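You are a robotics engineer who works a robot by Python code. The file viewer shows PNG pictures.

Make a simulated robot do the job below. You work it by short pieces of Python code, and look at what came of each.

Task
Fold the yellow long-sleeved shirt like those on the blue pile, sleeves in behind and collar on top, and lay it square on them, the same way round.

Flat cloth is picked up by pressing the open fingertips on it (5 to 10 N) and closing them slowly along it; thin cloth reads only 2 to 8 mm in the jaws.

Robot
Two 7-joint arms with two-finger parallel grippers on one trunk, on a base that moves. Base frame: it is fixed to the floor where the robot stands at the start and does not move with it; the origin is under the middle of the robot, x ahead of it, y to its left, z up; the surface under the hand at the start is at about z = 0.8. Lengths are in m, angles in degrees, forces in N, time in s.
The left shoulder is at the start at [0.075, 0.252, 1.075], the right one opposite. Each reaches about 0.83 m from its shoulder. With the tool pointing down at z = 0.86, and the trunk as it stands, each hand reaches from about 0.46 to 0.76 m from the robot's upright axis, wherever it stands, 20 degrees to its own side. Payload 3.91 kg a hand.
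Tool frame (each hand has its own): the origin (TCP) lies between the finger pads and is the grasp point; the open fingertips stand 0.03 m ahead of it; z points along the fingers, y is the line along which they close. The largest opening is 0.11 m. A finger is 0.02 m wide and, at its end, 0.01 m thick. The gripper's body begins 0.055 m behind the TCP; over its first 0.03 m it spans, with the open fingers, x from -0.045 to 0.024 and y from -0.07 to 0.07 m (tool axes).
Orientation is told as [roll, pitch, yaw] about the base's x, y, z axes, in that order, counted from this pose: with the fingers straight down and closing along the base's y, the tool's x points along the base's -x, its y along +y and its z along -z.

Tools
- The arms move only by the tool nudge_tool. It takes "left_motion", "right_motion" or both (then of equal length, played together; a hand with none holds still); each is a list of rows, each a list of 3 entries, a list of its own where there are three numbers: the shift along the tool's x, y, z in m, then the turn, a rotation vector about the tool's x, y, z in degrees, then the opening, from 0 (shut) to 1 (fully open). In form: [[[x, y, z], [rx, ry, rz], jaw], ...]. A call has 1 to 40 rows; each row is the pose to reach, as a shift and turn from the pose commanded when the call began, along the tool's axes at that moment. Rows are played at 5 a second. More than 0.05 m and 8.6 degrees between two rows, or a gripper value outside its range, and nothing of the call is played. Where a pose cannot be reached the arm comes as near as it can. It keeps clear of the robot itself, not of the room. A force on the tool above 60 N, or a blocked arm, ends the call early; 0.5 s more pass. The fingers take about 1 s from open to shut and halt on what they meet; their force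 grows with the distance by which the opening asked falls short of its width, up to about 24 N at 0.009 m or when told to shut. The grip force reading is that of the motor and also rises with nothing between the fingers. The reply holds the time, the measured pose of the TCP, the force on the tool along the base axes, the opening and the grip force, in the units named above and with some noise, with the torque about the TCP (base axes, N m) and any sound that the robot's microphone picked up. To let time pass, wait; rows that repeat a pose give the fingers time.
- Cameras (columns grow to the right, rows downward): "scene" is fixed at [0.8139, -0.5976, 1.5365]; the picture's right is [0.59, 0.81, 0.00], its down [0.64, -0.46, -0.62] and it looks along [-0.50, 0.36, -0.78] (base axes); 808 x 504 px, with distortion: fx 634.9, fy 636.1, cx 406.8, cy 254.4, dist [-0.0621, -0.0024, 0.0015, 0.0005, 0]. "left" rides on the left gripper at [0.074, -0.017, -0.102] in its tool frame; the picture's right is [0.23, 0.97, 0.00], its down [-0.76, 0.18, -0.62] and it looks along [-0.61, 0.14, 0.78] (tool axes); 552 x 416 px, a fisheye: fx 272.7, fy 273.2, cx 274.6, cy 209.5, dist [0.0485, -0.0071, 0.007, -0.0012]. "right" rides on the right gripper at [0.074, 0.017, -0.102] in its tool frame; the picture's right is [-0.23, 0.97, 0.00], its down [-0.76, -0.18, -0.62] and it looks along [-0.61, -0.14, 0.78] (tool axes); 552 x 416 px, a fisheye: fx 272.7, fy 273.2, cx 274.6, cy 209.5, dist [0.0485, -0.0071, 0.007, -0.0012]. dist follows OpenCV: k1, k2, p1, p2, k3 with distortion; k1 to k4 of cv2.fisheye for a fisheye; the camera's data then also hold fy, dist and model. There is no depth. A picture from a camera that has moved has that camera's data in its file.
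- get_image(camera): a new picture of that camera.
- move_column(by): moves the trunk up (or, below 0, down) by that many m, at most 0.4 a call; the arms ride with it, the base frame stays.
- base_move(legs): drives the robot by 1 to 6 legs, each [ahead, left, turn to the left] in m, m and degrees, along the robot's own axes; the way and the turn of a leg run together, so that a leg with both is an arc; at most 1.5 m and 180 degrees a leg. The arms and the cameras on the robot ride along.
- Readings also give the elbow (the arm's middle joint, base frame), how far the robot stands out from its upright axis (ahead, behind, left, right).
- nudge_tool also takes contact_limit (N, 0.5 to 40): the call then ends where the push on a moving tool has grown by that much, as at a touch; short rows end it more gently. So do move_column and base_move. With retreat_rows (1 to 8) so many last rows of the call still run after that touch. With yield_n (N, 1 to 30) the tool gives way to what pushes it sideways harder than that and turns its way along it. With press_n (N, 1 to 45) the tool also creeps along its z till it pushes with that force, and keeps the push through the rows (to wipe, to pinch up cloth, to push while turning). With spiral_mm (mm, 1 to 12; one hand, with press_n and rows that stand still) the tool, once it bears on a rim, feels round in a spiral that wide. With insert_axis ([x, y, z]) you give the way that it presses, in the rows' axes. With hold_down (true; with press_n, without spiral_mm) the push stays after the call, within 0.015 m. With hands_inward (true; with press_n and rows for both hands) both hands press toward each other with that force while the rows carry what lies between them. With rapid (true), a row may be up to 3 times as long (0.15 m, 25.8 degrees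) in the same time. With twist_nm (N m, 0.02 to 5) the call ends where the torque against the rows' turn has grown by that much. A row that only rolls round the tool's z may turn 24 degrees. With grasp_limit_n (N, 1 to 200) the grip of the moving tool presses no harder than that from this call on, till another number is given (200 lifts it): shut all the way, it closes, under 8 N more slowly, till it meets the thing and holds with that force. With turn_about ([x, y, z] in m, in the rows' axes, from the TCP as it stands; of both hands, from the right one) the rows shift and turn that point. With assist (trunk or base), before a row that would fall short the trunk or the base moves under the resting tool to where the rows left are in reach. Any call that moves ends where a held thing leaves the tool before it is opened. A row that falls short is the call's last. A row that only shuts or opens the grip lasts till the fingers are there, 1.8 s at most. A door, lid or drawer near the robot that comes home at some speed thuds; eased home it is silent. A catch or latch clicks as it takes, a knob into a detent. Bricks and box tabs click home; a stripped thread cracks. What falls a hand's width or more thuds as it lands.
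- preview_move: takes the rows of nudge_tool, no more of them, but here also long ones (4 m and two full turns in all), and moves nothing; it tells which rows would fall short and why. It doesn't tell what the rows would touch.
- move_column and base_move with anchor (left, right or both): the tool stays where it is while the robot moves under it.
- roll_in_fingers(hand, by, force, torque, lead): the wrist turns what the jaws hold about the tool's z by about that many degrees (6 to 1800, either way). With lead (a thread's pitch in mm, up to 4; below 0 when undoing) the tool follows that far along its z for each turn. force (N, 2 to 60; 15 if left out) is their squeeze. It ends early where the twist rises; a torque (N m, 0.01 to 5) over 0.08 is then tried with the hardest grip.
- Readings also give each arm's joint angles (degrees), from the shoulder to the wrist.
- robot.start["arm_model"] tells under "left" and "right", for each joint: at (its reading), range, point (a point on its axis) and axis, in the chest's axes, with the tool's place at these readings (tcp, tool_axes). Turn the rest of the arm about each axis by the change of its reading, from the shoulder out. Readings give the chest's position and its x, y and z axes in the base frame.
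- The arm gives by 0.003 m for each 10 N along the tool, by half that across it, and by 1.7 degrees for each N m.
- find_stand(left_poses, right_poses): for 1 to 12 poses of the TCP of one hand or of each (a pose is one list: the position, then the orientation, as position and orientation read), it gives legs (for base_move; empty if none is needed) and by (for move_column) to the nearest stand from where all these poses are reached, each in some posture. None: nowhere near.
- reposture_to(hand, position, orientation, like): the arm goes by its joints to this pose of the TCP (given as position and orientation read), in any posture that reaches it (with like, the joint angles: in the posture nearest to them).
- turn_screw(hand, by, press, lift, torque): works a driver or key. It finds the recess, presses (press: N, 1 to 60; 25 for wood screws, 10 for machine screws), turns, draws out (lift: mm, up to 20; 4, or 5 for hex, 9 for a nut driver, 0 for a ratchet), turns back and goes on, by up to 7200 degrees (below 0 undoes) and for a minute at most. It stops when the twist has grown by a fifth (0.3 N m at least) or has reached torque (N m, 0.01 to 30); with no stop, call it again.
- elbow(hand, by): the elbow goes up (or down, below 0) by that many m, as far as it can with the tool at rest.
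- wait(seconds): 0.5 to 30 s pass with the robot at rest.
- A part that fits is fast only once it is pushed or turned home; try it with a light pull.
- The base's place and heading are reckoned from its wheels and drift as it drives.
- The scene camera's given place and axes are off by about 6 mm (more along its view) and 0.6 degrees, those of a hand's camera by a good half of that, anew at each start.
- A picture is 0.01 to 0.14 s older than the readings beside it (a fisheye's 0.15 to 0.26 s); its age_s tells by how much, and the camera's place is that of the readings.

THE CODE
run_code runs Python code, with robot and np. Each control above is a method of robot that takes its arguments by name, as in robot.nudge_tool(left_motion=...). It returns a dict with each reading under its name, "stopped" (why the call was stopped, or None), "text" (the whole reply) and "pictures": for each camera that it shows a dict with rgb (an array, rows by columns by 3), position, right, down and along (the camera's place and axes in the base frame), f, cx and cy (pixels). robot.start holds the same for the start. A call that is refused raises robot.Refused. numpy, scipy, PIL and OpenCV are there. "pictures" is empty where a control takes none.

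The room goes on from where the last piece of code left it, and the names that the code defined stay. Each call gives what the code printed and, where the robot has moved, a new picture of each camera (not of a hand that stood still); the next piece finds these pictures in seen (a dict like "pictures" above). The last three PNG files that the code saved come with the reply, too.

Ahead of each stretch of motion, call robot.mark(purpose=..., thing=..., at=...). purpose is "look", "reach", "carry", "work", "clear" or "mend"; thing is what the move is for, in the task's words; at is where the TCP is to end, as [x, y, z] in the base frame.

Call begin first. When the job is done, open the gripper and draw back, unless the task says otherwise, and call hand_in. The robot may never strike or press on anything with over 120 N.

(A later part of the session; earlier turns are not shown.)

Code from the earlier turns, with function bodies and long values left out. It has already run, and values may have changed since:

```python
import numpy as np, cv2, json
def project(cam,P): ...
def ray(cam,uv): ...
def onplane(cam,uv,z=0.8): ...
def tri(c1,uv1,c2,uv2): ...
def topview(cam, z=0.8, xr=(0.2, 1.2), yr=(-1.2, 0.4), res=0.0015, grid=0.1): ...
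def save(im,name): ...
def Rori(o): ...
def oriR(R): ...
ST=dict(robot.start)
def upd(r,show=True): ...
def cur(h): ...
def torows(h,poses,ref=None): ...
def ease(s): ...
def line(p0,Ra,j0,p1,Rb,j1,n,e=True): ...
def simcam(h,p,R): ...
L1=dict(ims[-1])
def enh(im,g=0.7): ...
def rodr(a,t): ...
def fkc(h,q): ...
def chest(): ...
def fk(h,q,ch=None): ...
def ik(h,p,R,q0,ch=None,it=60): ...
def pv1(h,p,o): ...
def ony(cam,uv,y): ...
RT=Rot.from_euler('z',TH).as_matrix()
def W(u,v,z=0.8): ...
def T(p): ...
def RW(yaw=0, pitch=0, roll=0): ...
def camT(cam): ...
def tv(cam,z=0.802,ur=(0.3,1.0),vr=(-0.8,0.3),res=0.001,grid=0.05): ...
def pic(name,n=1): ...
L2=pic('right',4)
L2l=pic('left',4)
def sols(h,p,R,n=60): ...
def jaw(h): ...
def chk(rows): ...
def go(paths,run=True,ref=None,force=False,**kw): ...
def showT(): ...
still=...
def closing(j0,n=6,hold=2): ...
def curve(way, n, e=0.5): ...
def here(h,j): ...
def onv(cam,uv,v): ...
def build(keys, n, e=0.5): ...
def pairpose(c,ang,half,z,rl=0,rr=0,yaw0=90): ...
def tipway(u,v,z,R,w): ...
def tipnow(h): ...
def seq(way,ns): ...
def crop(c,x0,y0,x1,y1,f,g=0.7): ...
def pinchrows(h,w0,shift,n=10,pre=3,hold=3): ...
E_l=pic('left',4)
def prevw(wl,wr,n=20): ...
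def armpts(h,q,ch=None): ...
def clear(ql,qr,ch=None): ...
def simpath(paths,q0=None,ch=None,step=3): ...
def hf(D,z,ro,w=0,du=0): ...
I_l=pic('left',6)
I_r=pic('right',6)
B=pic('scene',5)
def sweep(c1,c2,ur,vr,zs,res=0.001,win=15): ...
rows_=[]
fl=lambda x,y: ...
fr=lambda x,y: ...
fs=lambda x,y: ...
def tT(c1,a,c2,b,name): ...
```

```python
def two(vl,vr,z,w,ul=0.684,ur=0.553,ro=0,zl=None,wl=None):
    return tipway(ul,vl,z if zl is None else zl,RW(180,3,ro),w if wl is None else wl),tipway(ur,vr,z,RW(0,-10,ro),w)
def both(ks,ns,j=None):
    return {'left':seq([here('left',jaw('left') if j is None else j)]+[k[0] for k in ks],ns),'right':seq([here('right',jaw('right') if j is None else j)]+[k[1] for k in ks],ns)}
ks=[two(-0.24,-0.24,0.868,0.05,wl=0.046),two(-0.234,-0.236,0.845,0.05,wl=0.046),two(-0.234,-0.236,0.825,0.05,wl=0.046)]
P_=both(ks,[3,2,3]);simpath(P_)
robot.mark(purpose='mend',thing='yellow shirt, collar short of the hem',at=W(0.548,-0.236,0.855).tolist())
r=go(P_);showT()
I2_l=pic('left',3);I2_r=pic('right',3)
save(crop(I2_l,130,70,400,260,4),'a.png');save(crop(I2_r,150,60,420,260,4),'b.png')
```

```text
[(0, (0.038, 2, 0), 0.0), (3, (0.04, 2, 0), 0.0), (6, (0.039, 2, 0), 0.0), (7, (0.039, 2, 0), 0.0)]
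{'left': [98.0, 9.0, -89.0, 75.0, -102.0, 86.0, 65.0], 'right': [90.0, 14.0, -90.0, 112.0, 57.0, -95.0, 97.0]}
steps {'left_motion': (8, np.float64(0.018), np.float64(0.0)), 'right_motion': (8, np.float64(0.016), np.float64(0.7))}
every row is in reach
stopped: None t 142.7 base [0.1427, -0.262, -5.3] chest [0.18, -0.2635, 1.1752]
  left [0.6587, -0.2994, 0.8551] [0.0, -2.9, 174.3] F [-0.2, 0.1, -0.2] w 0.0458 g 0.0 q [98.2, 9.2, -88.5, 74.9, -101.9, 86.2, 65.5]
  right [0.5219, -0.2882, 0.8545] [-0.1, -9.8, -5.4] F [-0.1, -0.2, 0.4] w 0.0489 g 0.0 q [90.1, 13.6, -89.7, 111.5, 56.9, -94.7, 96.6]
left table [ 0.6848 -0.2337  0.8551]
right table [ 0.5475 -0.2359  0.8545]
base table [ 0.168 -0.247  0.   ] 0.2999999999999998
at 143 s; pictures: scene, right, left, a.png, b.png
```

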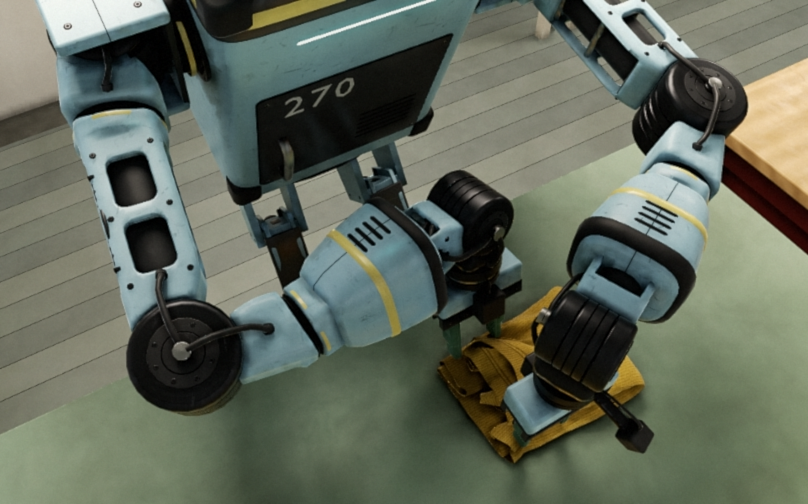

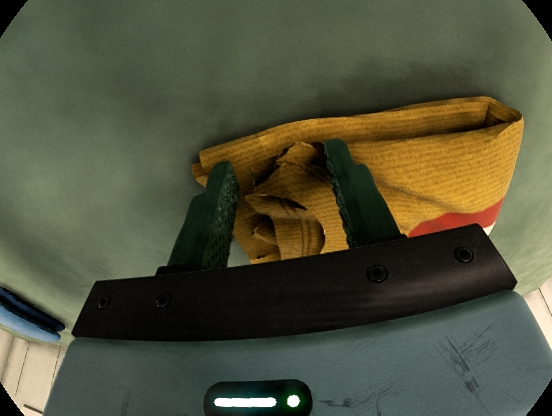

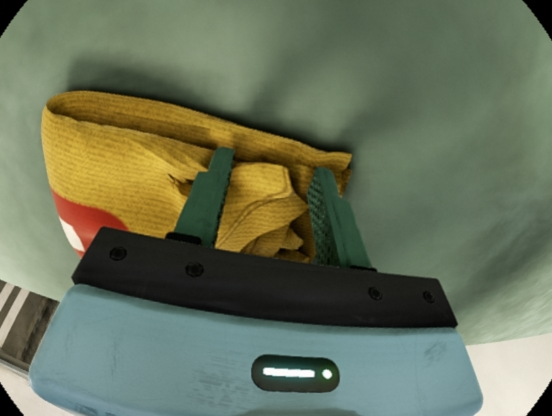

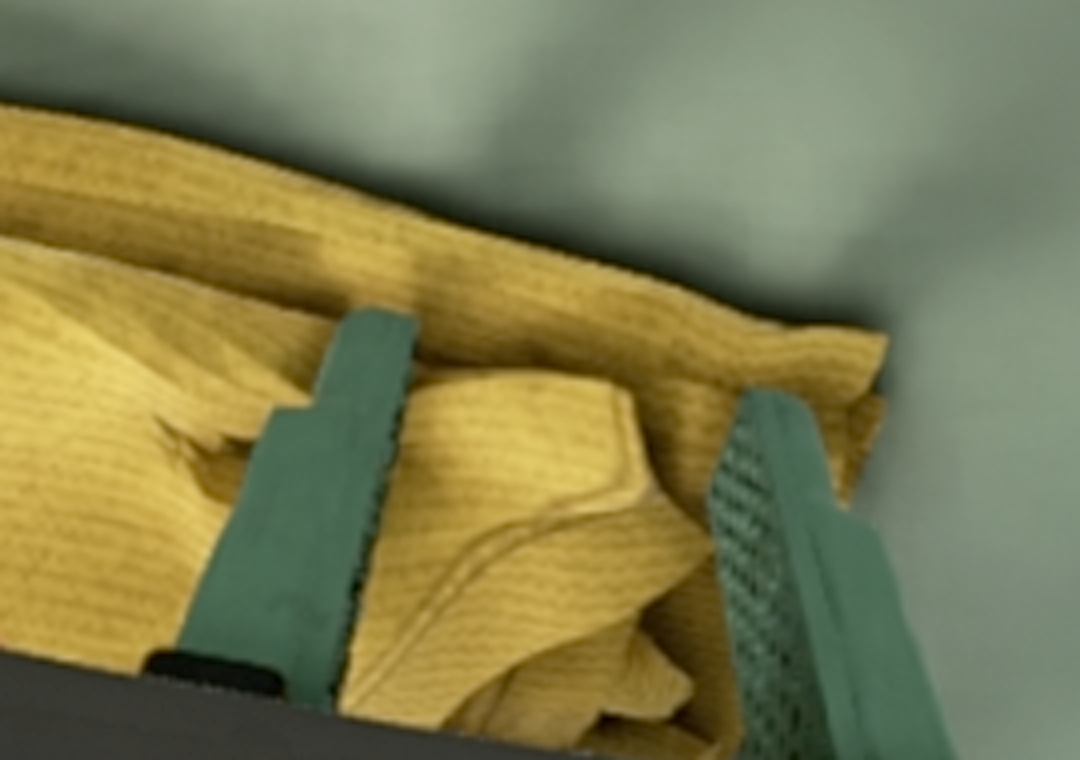

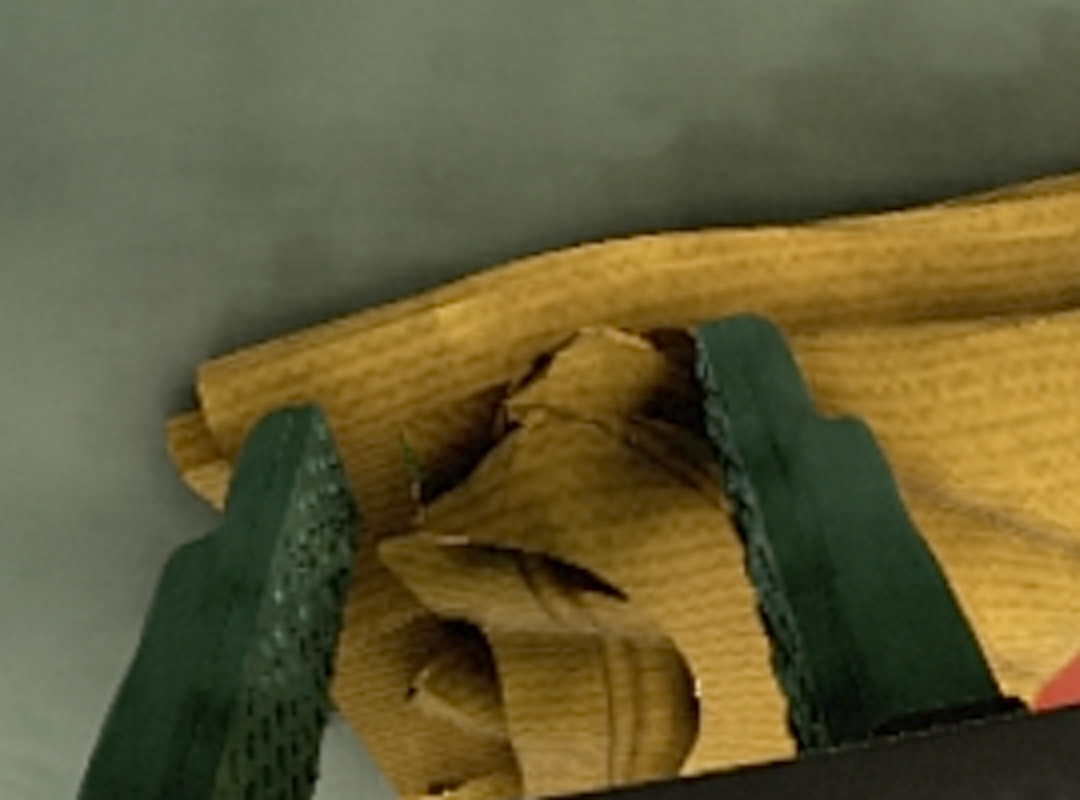

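```python
def closerows(h,w0,shift,n=8,hold=3):
    R=cur(h)[1];s=R.T@(RT@np.array(shift,float));j0=w0/0.11
    js=list(np.linspace(j0,0.075,n)[1:])+[0.0]
    return [[(s*(i+1)/n).tolist(),[0,0,0],float(js[i])] for i in range(n)]+[[s.tolist(),[0,0,0],0.0]]*hold
robot.mark(purpose='mend',thing='yellow shirt, collar short of the hem',at=W(0.548,-0.236,0.855).tolist())
r=upd(robot.nudge_tool(left_motion=closerows('left',0.046,(-0.006,0,-0.001)),right_motion=closerows('right',0.049,(0.002,0,-0.001))));showT()
I2_l=pic('left',3);I2_r=pic('right',3)
save(crop(I2_l,130,70,400,260,4),'a.png');save(crop(I2_r,150,60,420,260,4),'b.png')
```

```text
stopped: None t 146.9 base [0.1427, -0.262, -5.3] chest [0.18, -0.2634, 1.1752]
  left [0.6531, -0.2987, 0.8541] [-0.1, -2.9, 174.3] F [-0.2, 0.4, 0.3] w 0.0035 g 23.8 q [98.0, 9.7, -88.7, 76.5, -102.1, 86.3, 66.6]
  right [0.5242, -0.288, 0.8539] [0.0, -9.9, -5.4] F [-0.1, 0.0, 0.2] w 0.0036 g 24.1 q [90.0, 13.7, -89.6, 111.2, 56.8, -94.4, 96.1]
left table [ 0.6791 -0.2335  0.8541]
right table [ 0.5498 -0.2355  0.8539]
base table [ 0.168 -0.247  0.   ] 0.2999999999999998
at 147 s; pictures: scene, right, left, a.png, b.png
```

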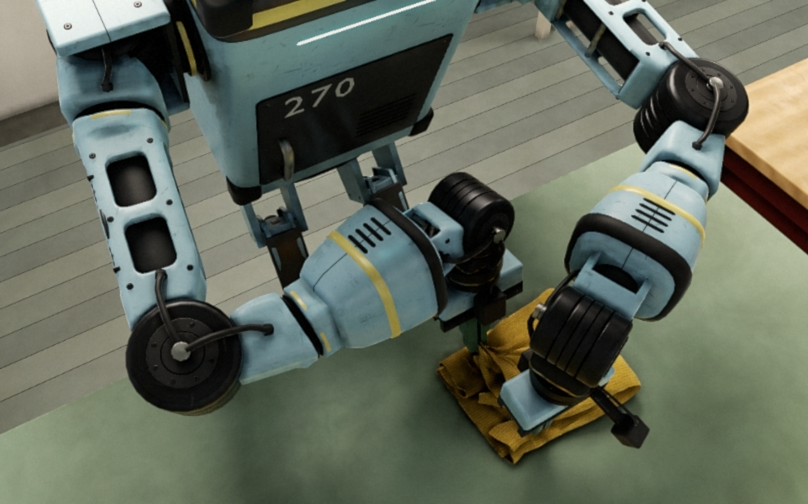

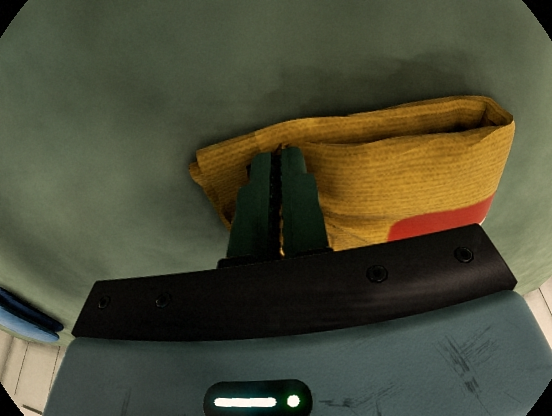

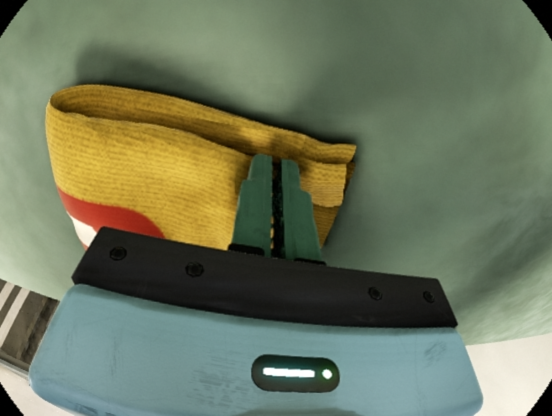

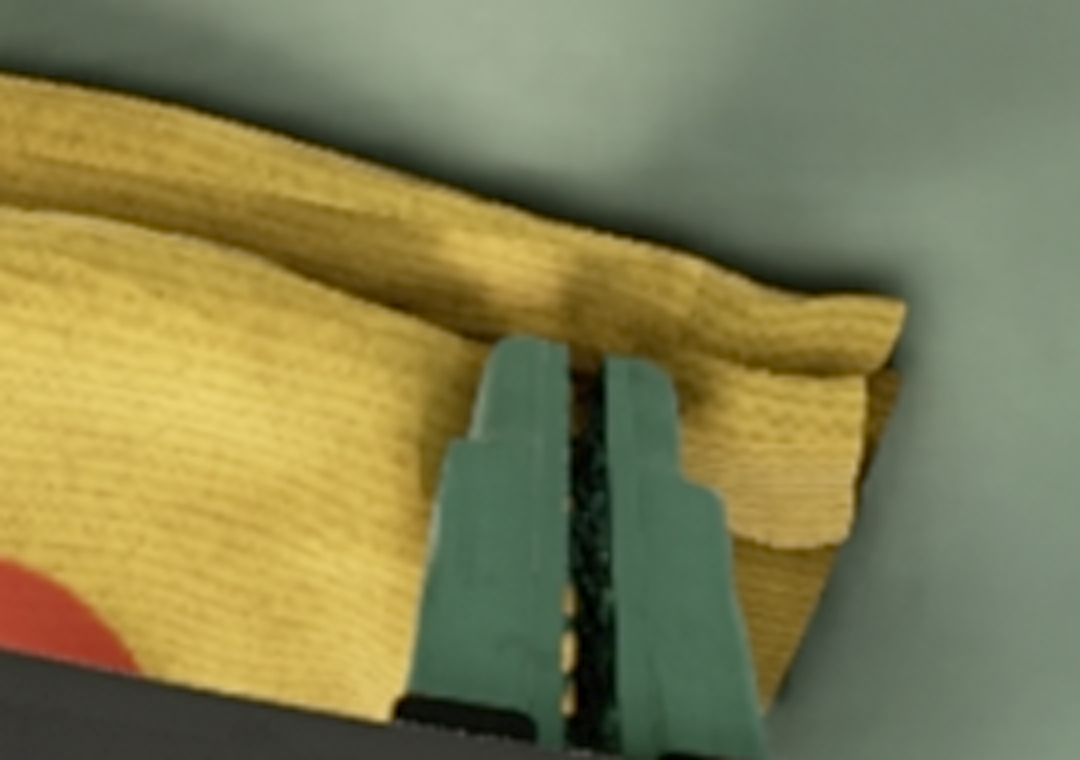

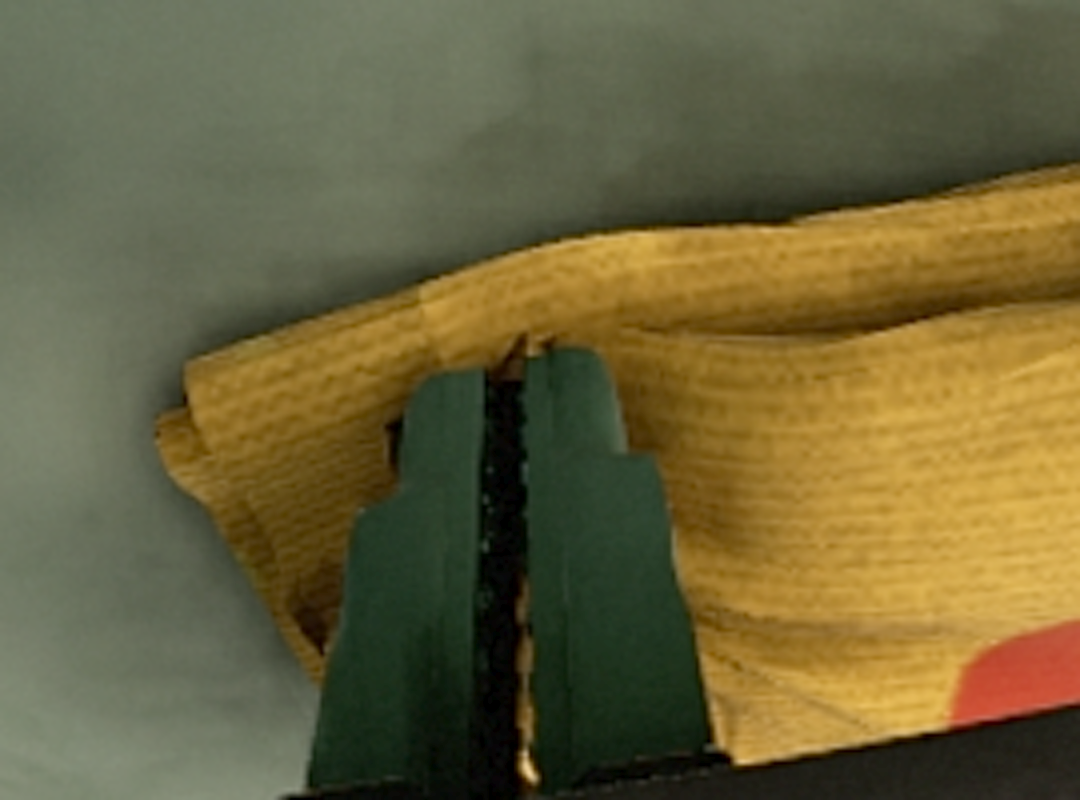

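```python
ks=[two(-0.241,-0.242,0.831,0,ul=0.689,ur=0.553),two(-0.243,-0.244,0.826,0,ul=0.689,ur=0.553),two(-0.262,-0.263,0.826,0.04,ul=0.689,ur=0.553),two(-0.285,-0.286,0.828,0.04,ul=0.689,ur=0.553),two(-0.275,-0.276,0.865,0.04,ul=0.687,ur=0.555)]
P_=both(ks,[3,2,5,3,3],j=0);simpath(P_)
robot.mark(purpose='mend',thing='yellow shirt, collar short of the hem',at=W(0.55,-0.276,0.895).tolist())
r=go(P_);showT()
I_l=pic('left',4);I_r=pic('right',4)
save(crop(I_l,20,50,340,260,3.6),'a.png');save(crop(I_r,200,40,540,260,3.6),'b.png')
save(np.hstack([enh(tv(I_l,0.825,(0.5,0.73),(-0.31,-0.07),0.0004,0.025)),enh(tv(I_r,0.825,(0.5,0.73),(-0.31,-0.07),0.0004,0.025))]),'c.png')
```

```text
[(0, (0.036, 2, 0), 0.0), (3, (0.041, 2, 0), 0.0), (6, (0.041, 2, 0), 0.0), (9, (0.041, 2, 0), 0.0), (12, (0.04, 2, 0), 0.0), (15, (0.04, 2, 0), 0.0)]
{'left': [102.0, 3.0, -87.0, 70.0, -100.0, 90.0, 66.0], 'right': [93.0, 21.0, -86.0, 119.0, 62.0, -97.0, 96.0]}
steps {'left_motion': (16, np.float64(0.013), np.float64(0.1)), 'right_motion': (16, np.float64(0.013), np.float64(0.1))}
every row is in reach
stopped: None t 151.1 base [0.1427, -0.2619, -5.3] chest [0.18, -0.2629, 1.1752]
  left [0.6591, -0.3412, 0.8952] [0.0, -3.1, 174.8] F [-0.3, 0.4, -0.2] w 0.0403 g 0.1 q [101.6, 2.4, -86.4, 69.1, -99.6, 89.8, 66.5]
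  right [0.5193, -0.3283, 0.8946] [0.0, -9.8, -5.7] F [-0.2, -0.1, 0.3] w 0.0396 g 0.1 q [93.3, 20.6, -85.9, 119.3, 61.9, -97.5, 96.2]
left table [ 0.6892 -0.2753  0.8952]
right table [ 0.5489 -0.2761  0.8946]
base table [ 0.168 -0.247  0.   ] 0.2999999999999998
at 151 s; pictures: scene, right, left, a.png, b.png, c.png
```

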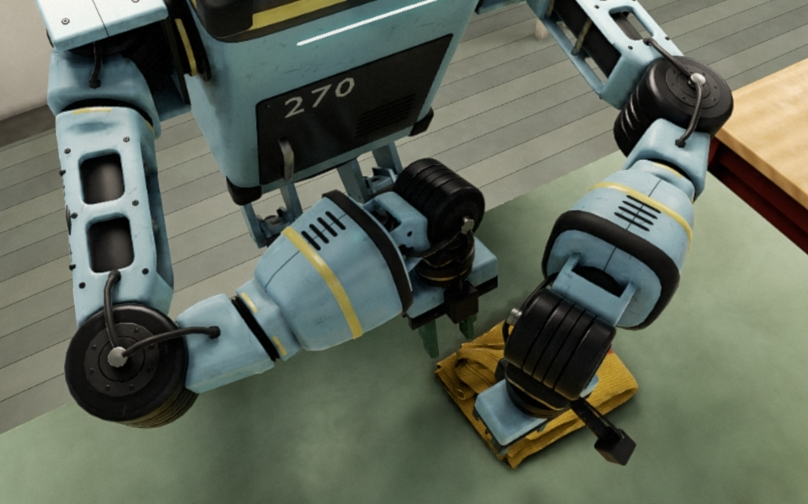

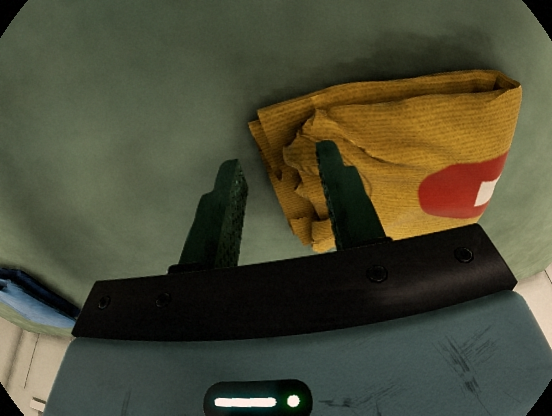

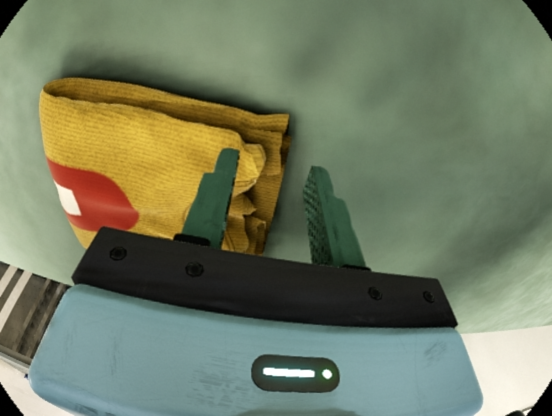

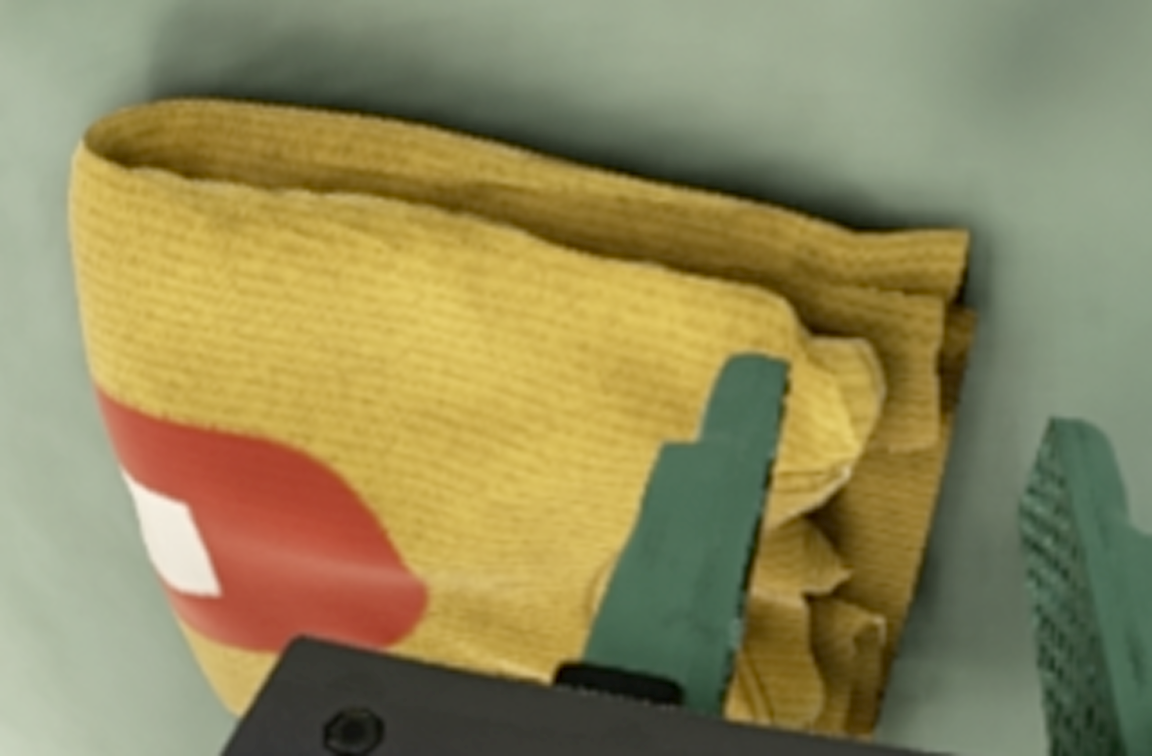

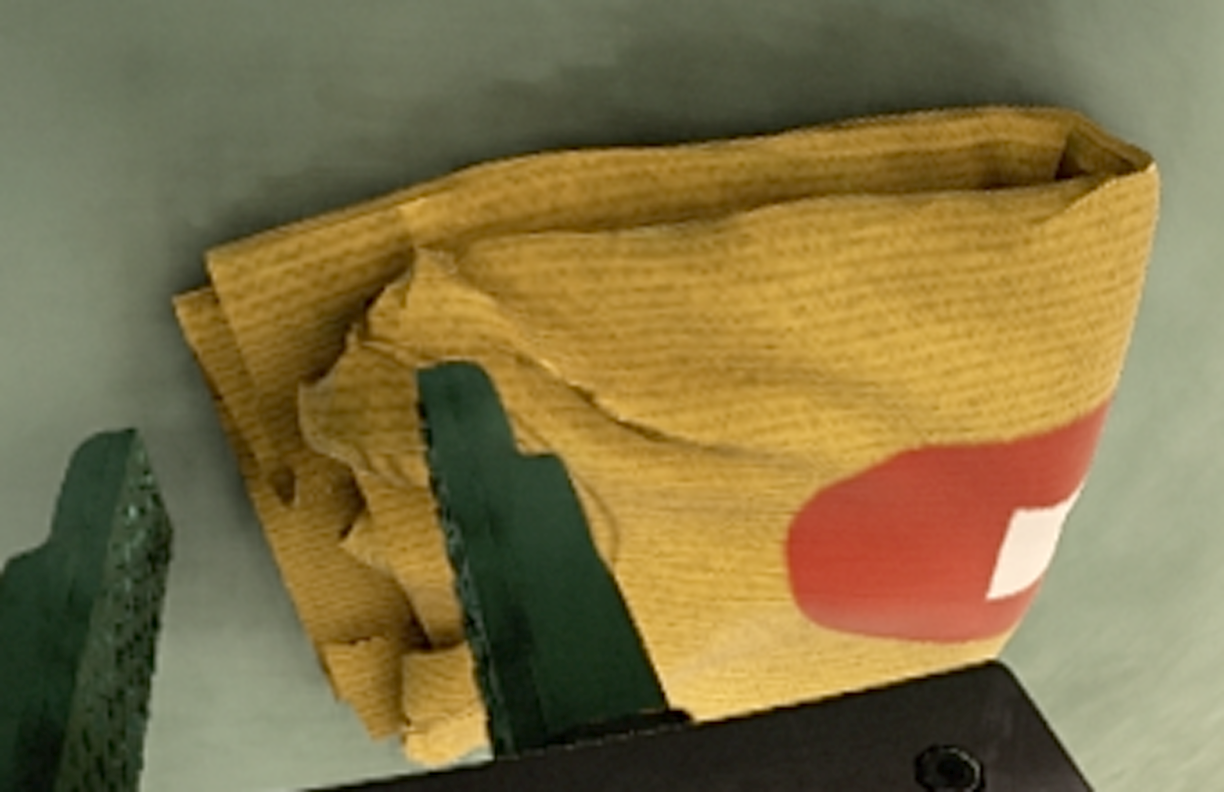

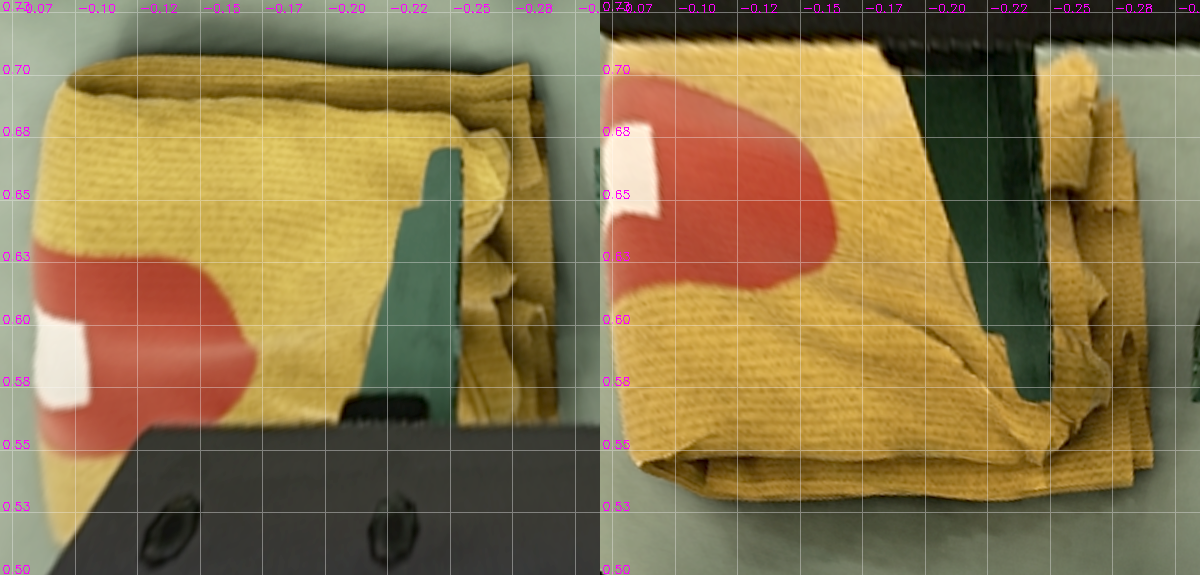

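```python
ks=[two(-0.254,-0.254,0.845,0.038,ul=0.685,ur=0.553,ro=3),two(-0.25,-0.25,0.817,0.038,ul=0.685,ur=0.553,ro=3.5)]
P_=both(ks,[3,3]);simpath(P_)
robot.mark(purpose='reach',thing='folded yellow shirt',at=W(0.548,-0.252,0.837).tolist())
r=go(P_)
if r and not r['stopped']:
    r=upd(robot.nudge_tool(left_motion=still(0.038/0.11,7),right_motion=still(0.038/0.11,7),press_n=8));showT()
I2_l=pic('left',3);I2_r=pic('right',3)
save(crop(I2_l,130,70,400,260,4),'a.png');save(crop(I2_r,150,60,420,260,4),'b.png')
```

```text
[(0, (0.04, 2, 0), 0.0), (3, (0.039, 2, 0), 0.0), (5, (0.038, 2, 0), 0.0)]
{'left': [98.0, 4.0, -90.0, 69.0, -103.0, 88.0, 66.0], 'right': [88.0, 19.0, -89.0, 115.0, 55.0, -91.0, 96.0]}
steps {'left_motion': (6, np.float64(0.009), np.float64(1.0)), 'right_motion': (6, np.float64(0.01), np.float64(1.0))}
every row is in reach
stopped: None t 152.7 base [0.1427, -0.2619, -5.3] chest [0.18, -0.2631, 1.1752]
  left [0.6579, -0.3172, 0.8468] [-3.3, -2.9, 174.5] F [-0.1, 0.2, 0.5] w 0.0372 g 0.1 q [98.3, 4.0, -90.1, 69.3, -102.8, 87.8, 65.6]
  right [0.5208, -0.3047, 0.8459] [3.3, -10.1, -6.3] F [0.0, -0.1, 0.6] w 0.0377 g 0.5 q [88.0, 18.4, -89.1, 114.8, 54.4, -91.3, 95.6]
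stopped: None t 154.3 base [0.1427, -0.262, -5.3] chest [0.179, -0.2633, 1.1752]
  left [0.658, -0.3178, 0.84] [-3.3, -2.8, 174.5] F [0.8, 0.1, 7.1] w 0.0372 g 0.0 q [97.6, 3.8, -90.4, 68.4, -103.2, 87.0, 65.3]
  right [0.5226, -0.3037, 0.8375] [3.5, -10.3, -6.2] F [-1.4, -1.3, 6.4] w 0.0375 g 0.0 q [87.2, 18.3, -89.5, 113.7, 53.3, -90.3, 94.9]
left table [ 0.6859 -0.2521  0.84  ]
right table [ 0.5497 -0.2513  0.8375]
base table [ 0.168 -0.247  0.   ] 0.2999999999999998
at 155 s; pictures: scene, right, left, a.png, b.png
```

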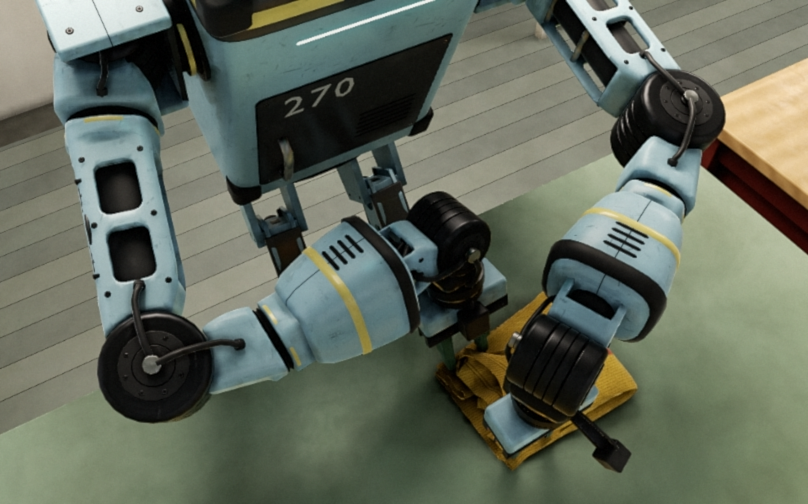

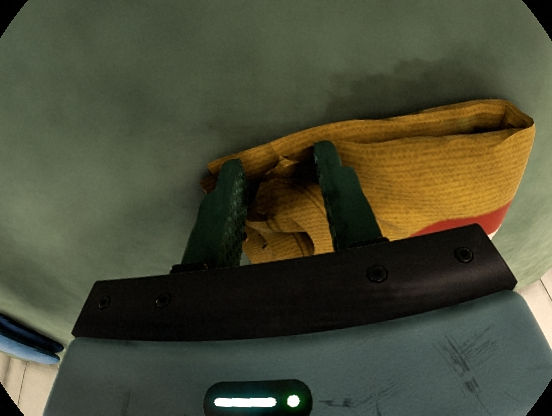

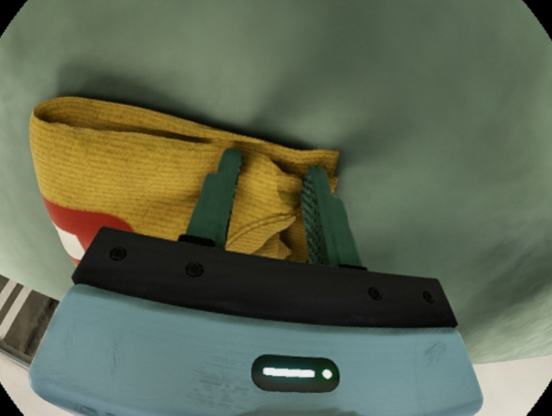

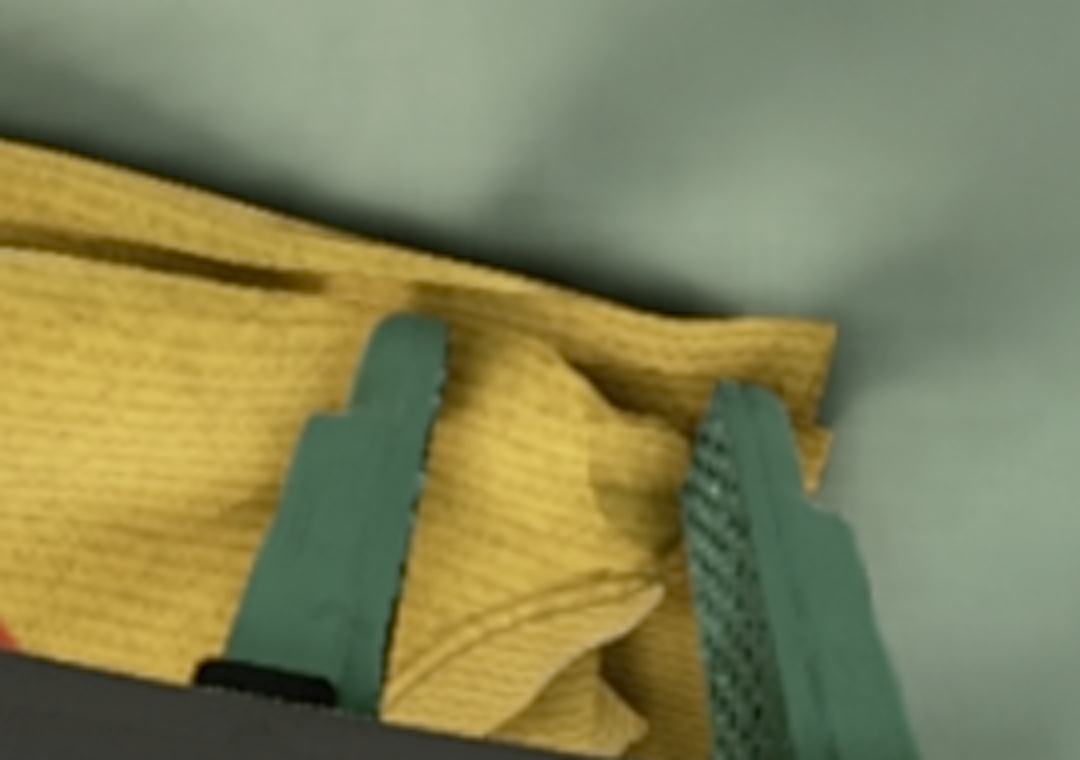

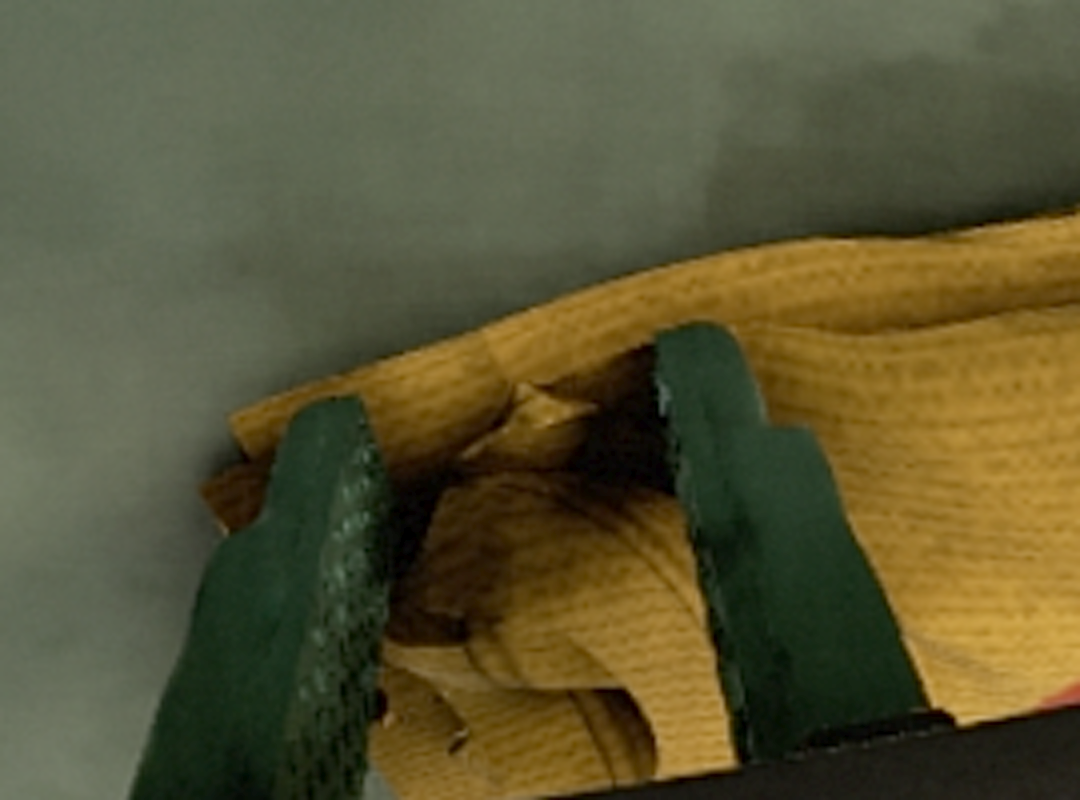

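```python
for h in('left','right'):
    F=T(ST[h+'_wrist_force']);M=T(ST[h+'_ft_torque'])
    # contact at (du,dv,-0.03) from the TCP: Mu = dv*Fz + 0.03*Fv
    print(h,F.round(2),M.round(3),'dv of the load',round((M[0]-0.03*F[1])/F[2],4))
g=robot.get_image(camera='left');print(g['text'])
```

```text
left [0.79 0.18 7.1 ] [-0.021  0.008  0.01 ] dv of the load -0.0037
right [-1.27 -1.43  6.4 ] [ 0.127 -0.068  0.01 ] dv of the load 0.0266
taken
at 155 s; pictures: none, as the robot has not moved
```

```python
def pinch2(h,w0,shift,rot,n=10,pre=5,hold=3):
    R=cur(h)[1];s=R.T@(RT@np.array(shift,float));rv=R.T@(RT@np.array(rot,float));j0=w0/0.11
    js=list(np.linspace(j0,0.085,n)[1:])+[0.0]
    return [[[0,0,0],(rv*min(1,(i+1)/2)).tolist(),j0] for i in range(pre)]+[[(s*(i+1)/n).tolist(),rv.tolist(),float(js[i])] for i in range(n)]+[[s.tolist(),rv.tolist(),0.0]]*hold
robot.mark(purpose='work',thing='folded yellow shirt, pinch all layers',at=W(0.55,-0.241,0.837).tolist())
r=upd(robot.nudge_tool(left_motion=pinch2('left',0.0372,(0,0.011,0),(0,0,0)),right_motion=pinch2('right',0.0375,(0,0.010,0),(3,0,0)),press_n=8));showT()
I2_l=pic('left',3);I2_r=pic('right',3)
save(crop(I2_l,130,70,400,260,4),'a.png');save(crop(I2_r,150,60,420,260,4),'b.png')
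print(tipnow('left'),tipnow('right'))
```

```text
stopped: None t 158.7 base [0.1427, -0.262, -5.3] chest [0.1789, -0.2635, 1.1752]
  left [0.6585, -0.3073, 0.8395] [-3.1, -3.2, 174.2] F [0.4, -2.0, 8.8] w 0.0041 g 7.2 q [97.6, 5.5, -90.3, 70.1, -103.0, 87.1, 64.8]
  right [0.5237, -0.2937, 0.8366] [6.8, -10.5, -7.0] F [-0.6, -1.8, 8.8] w 0.0069 g 15.0 q [85.9, 18.4, -88.6, 113.7, 51.8, -87.8, 95.1]
left table [ 0.6853 -0.2416  0.8395]
right table [ 0.5499 -0.2412  0.8366]
base table [ 0.168 -0.247  0.   ] 0.2999999999999998
[ 0.68367795 -0.23994685  0.80959061] [ 0.55537446 -0.2377757   0.80730985]
at 159 s; pictures: scene, right, left, a.png, b.png
```

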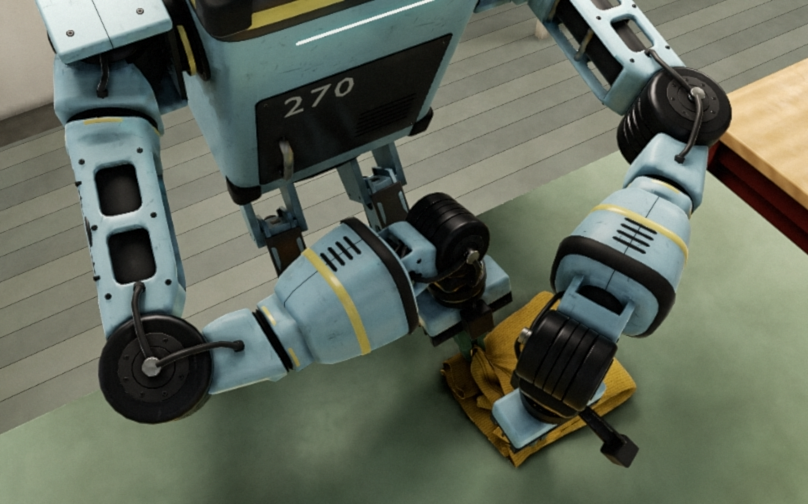

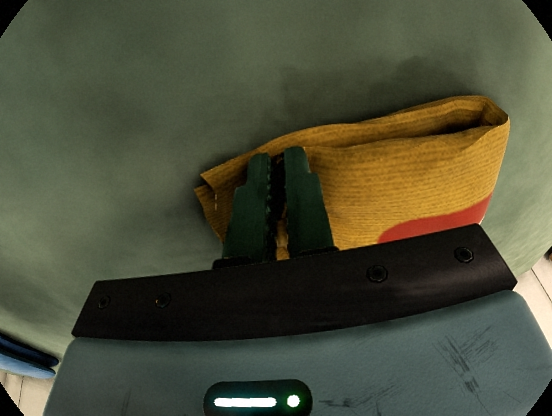

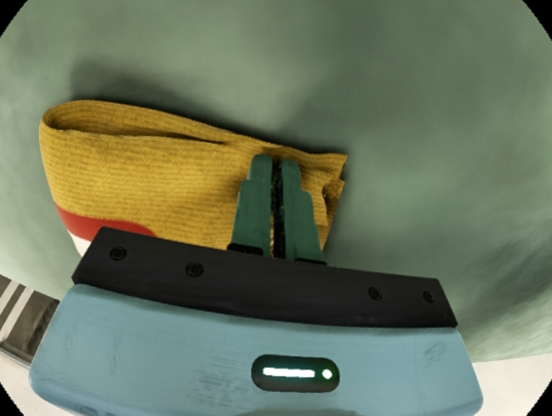

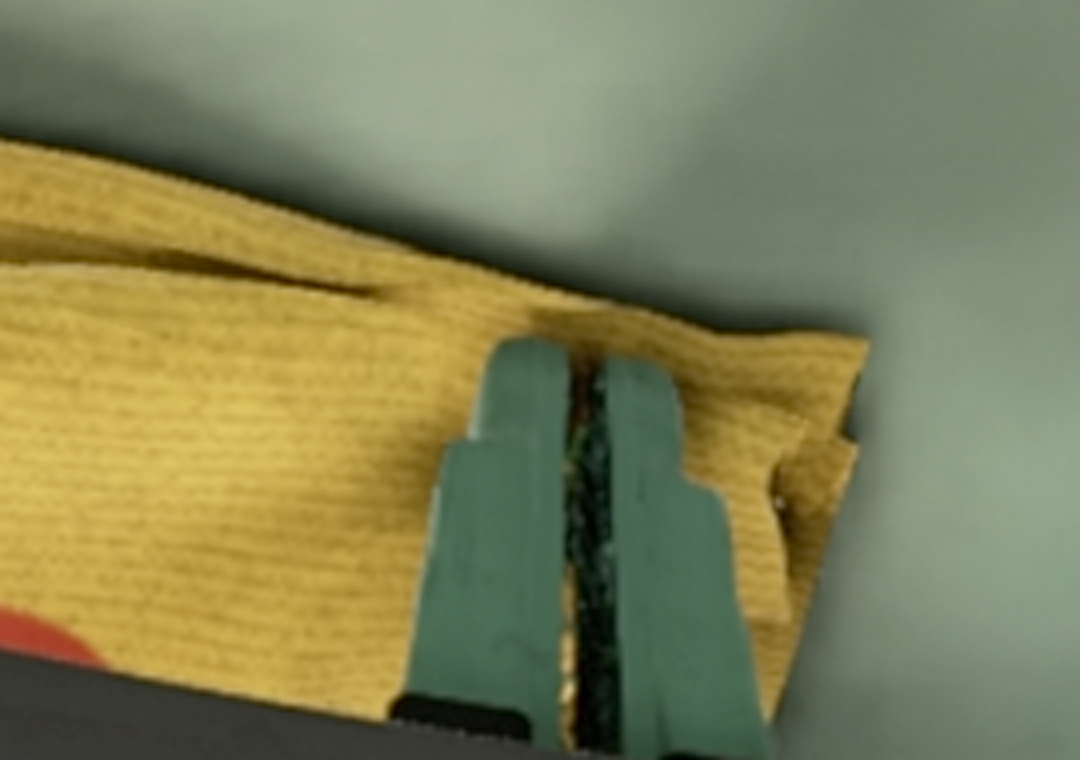

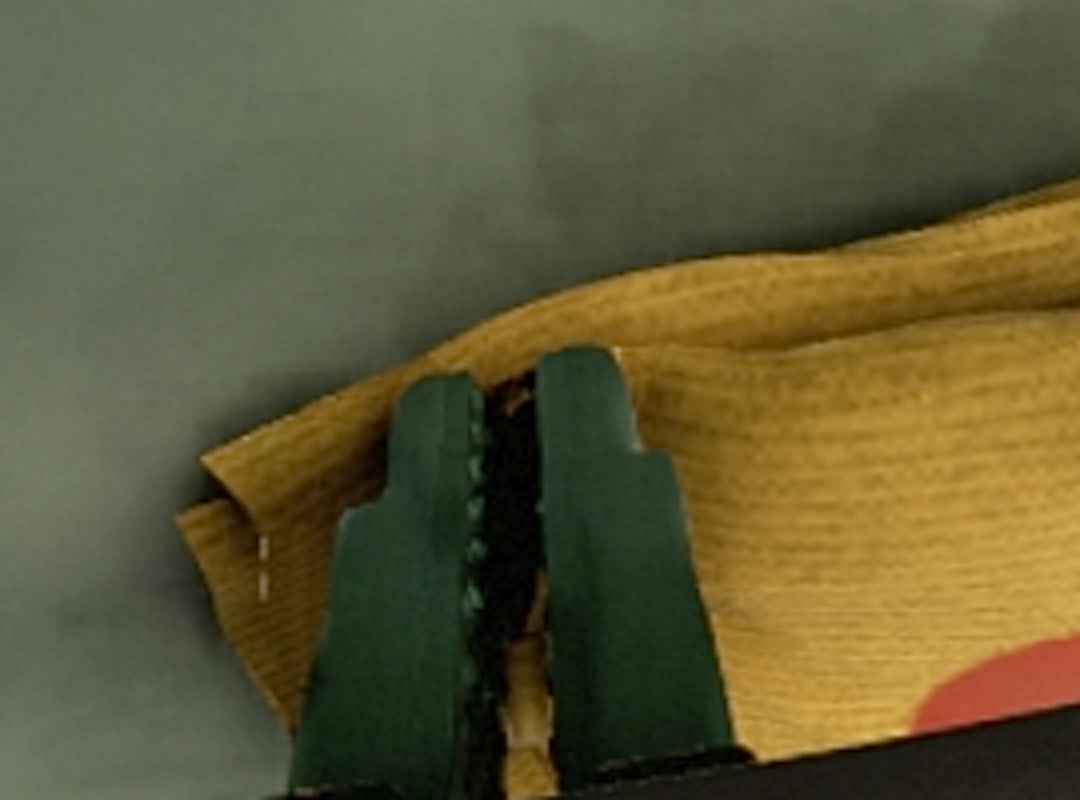

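```python
def rel2(d,n,ro=0):
    out={}
    for h in('left','right'):
        p,R=cur(h);out[h]=line(p,R,0,p+RT@np.array(d,float),R,0,n)
    return out
robot.mark(purpose='carry',thing='folded yellow shirt',at=W(0.55,-0.238,0.867).tolist())
r=go(rel2((0,0.003,0.03),5));showT()
I2_l=pic('left',3);I2_r=pic('right',3)
save(crop(I2_l,30,60,400,260,3.2),'a.png');save(crop(I2_r,150,50,540,260,3.2),'b.png');save(crop(pic('scene',3),400,280,660,490,4.5),'c.png')
```

```text
steps {'left_motion': (5, np.float64(0.007), np.float64(0.0)), 'right_motion': (5, np.float64(0.007), np.float64(0.0))}
every row is in reach
stopped: None t 160.1 base [0.1427, -0.262, -5.3] chest [0.1799, -0.2635, 1.1753]
  left [0.6591, -0.3034, 0.8652] [-3.3, -3.3, 174.3] F [-0.2, 0.1, -0.5] w 0.0028 g 4.0 q [99.7, 6.8, -89.1, 72.8, -101.4, 89.6, 65.8]
  right [0.525, -0.2909, 0.8631] [6.6, -10.2, -7.0] F [0.0, 0.1, 0.0] w 0.0062 g 12.8 q [87.8, 17.6, -86.1, 115.1, 55.0, -91.0, 95.7]
left table [ 0.6856 -0.2376  0.8652]
right table [ 0.5509 -0.2383  0.8631]
base table [ 0.168 -0.247  0.   ] 0.2999999999999998
at 160 s; pictures: scene, right, left, a.png, b.png, c.png
```

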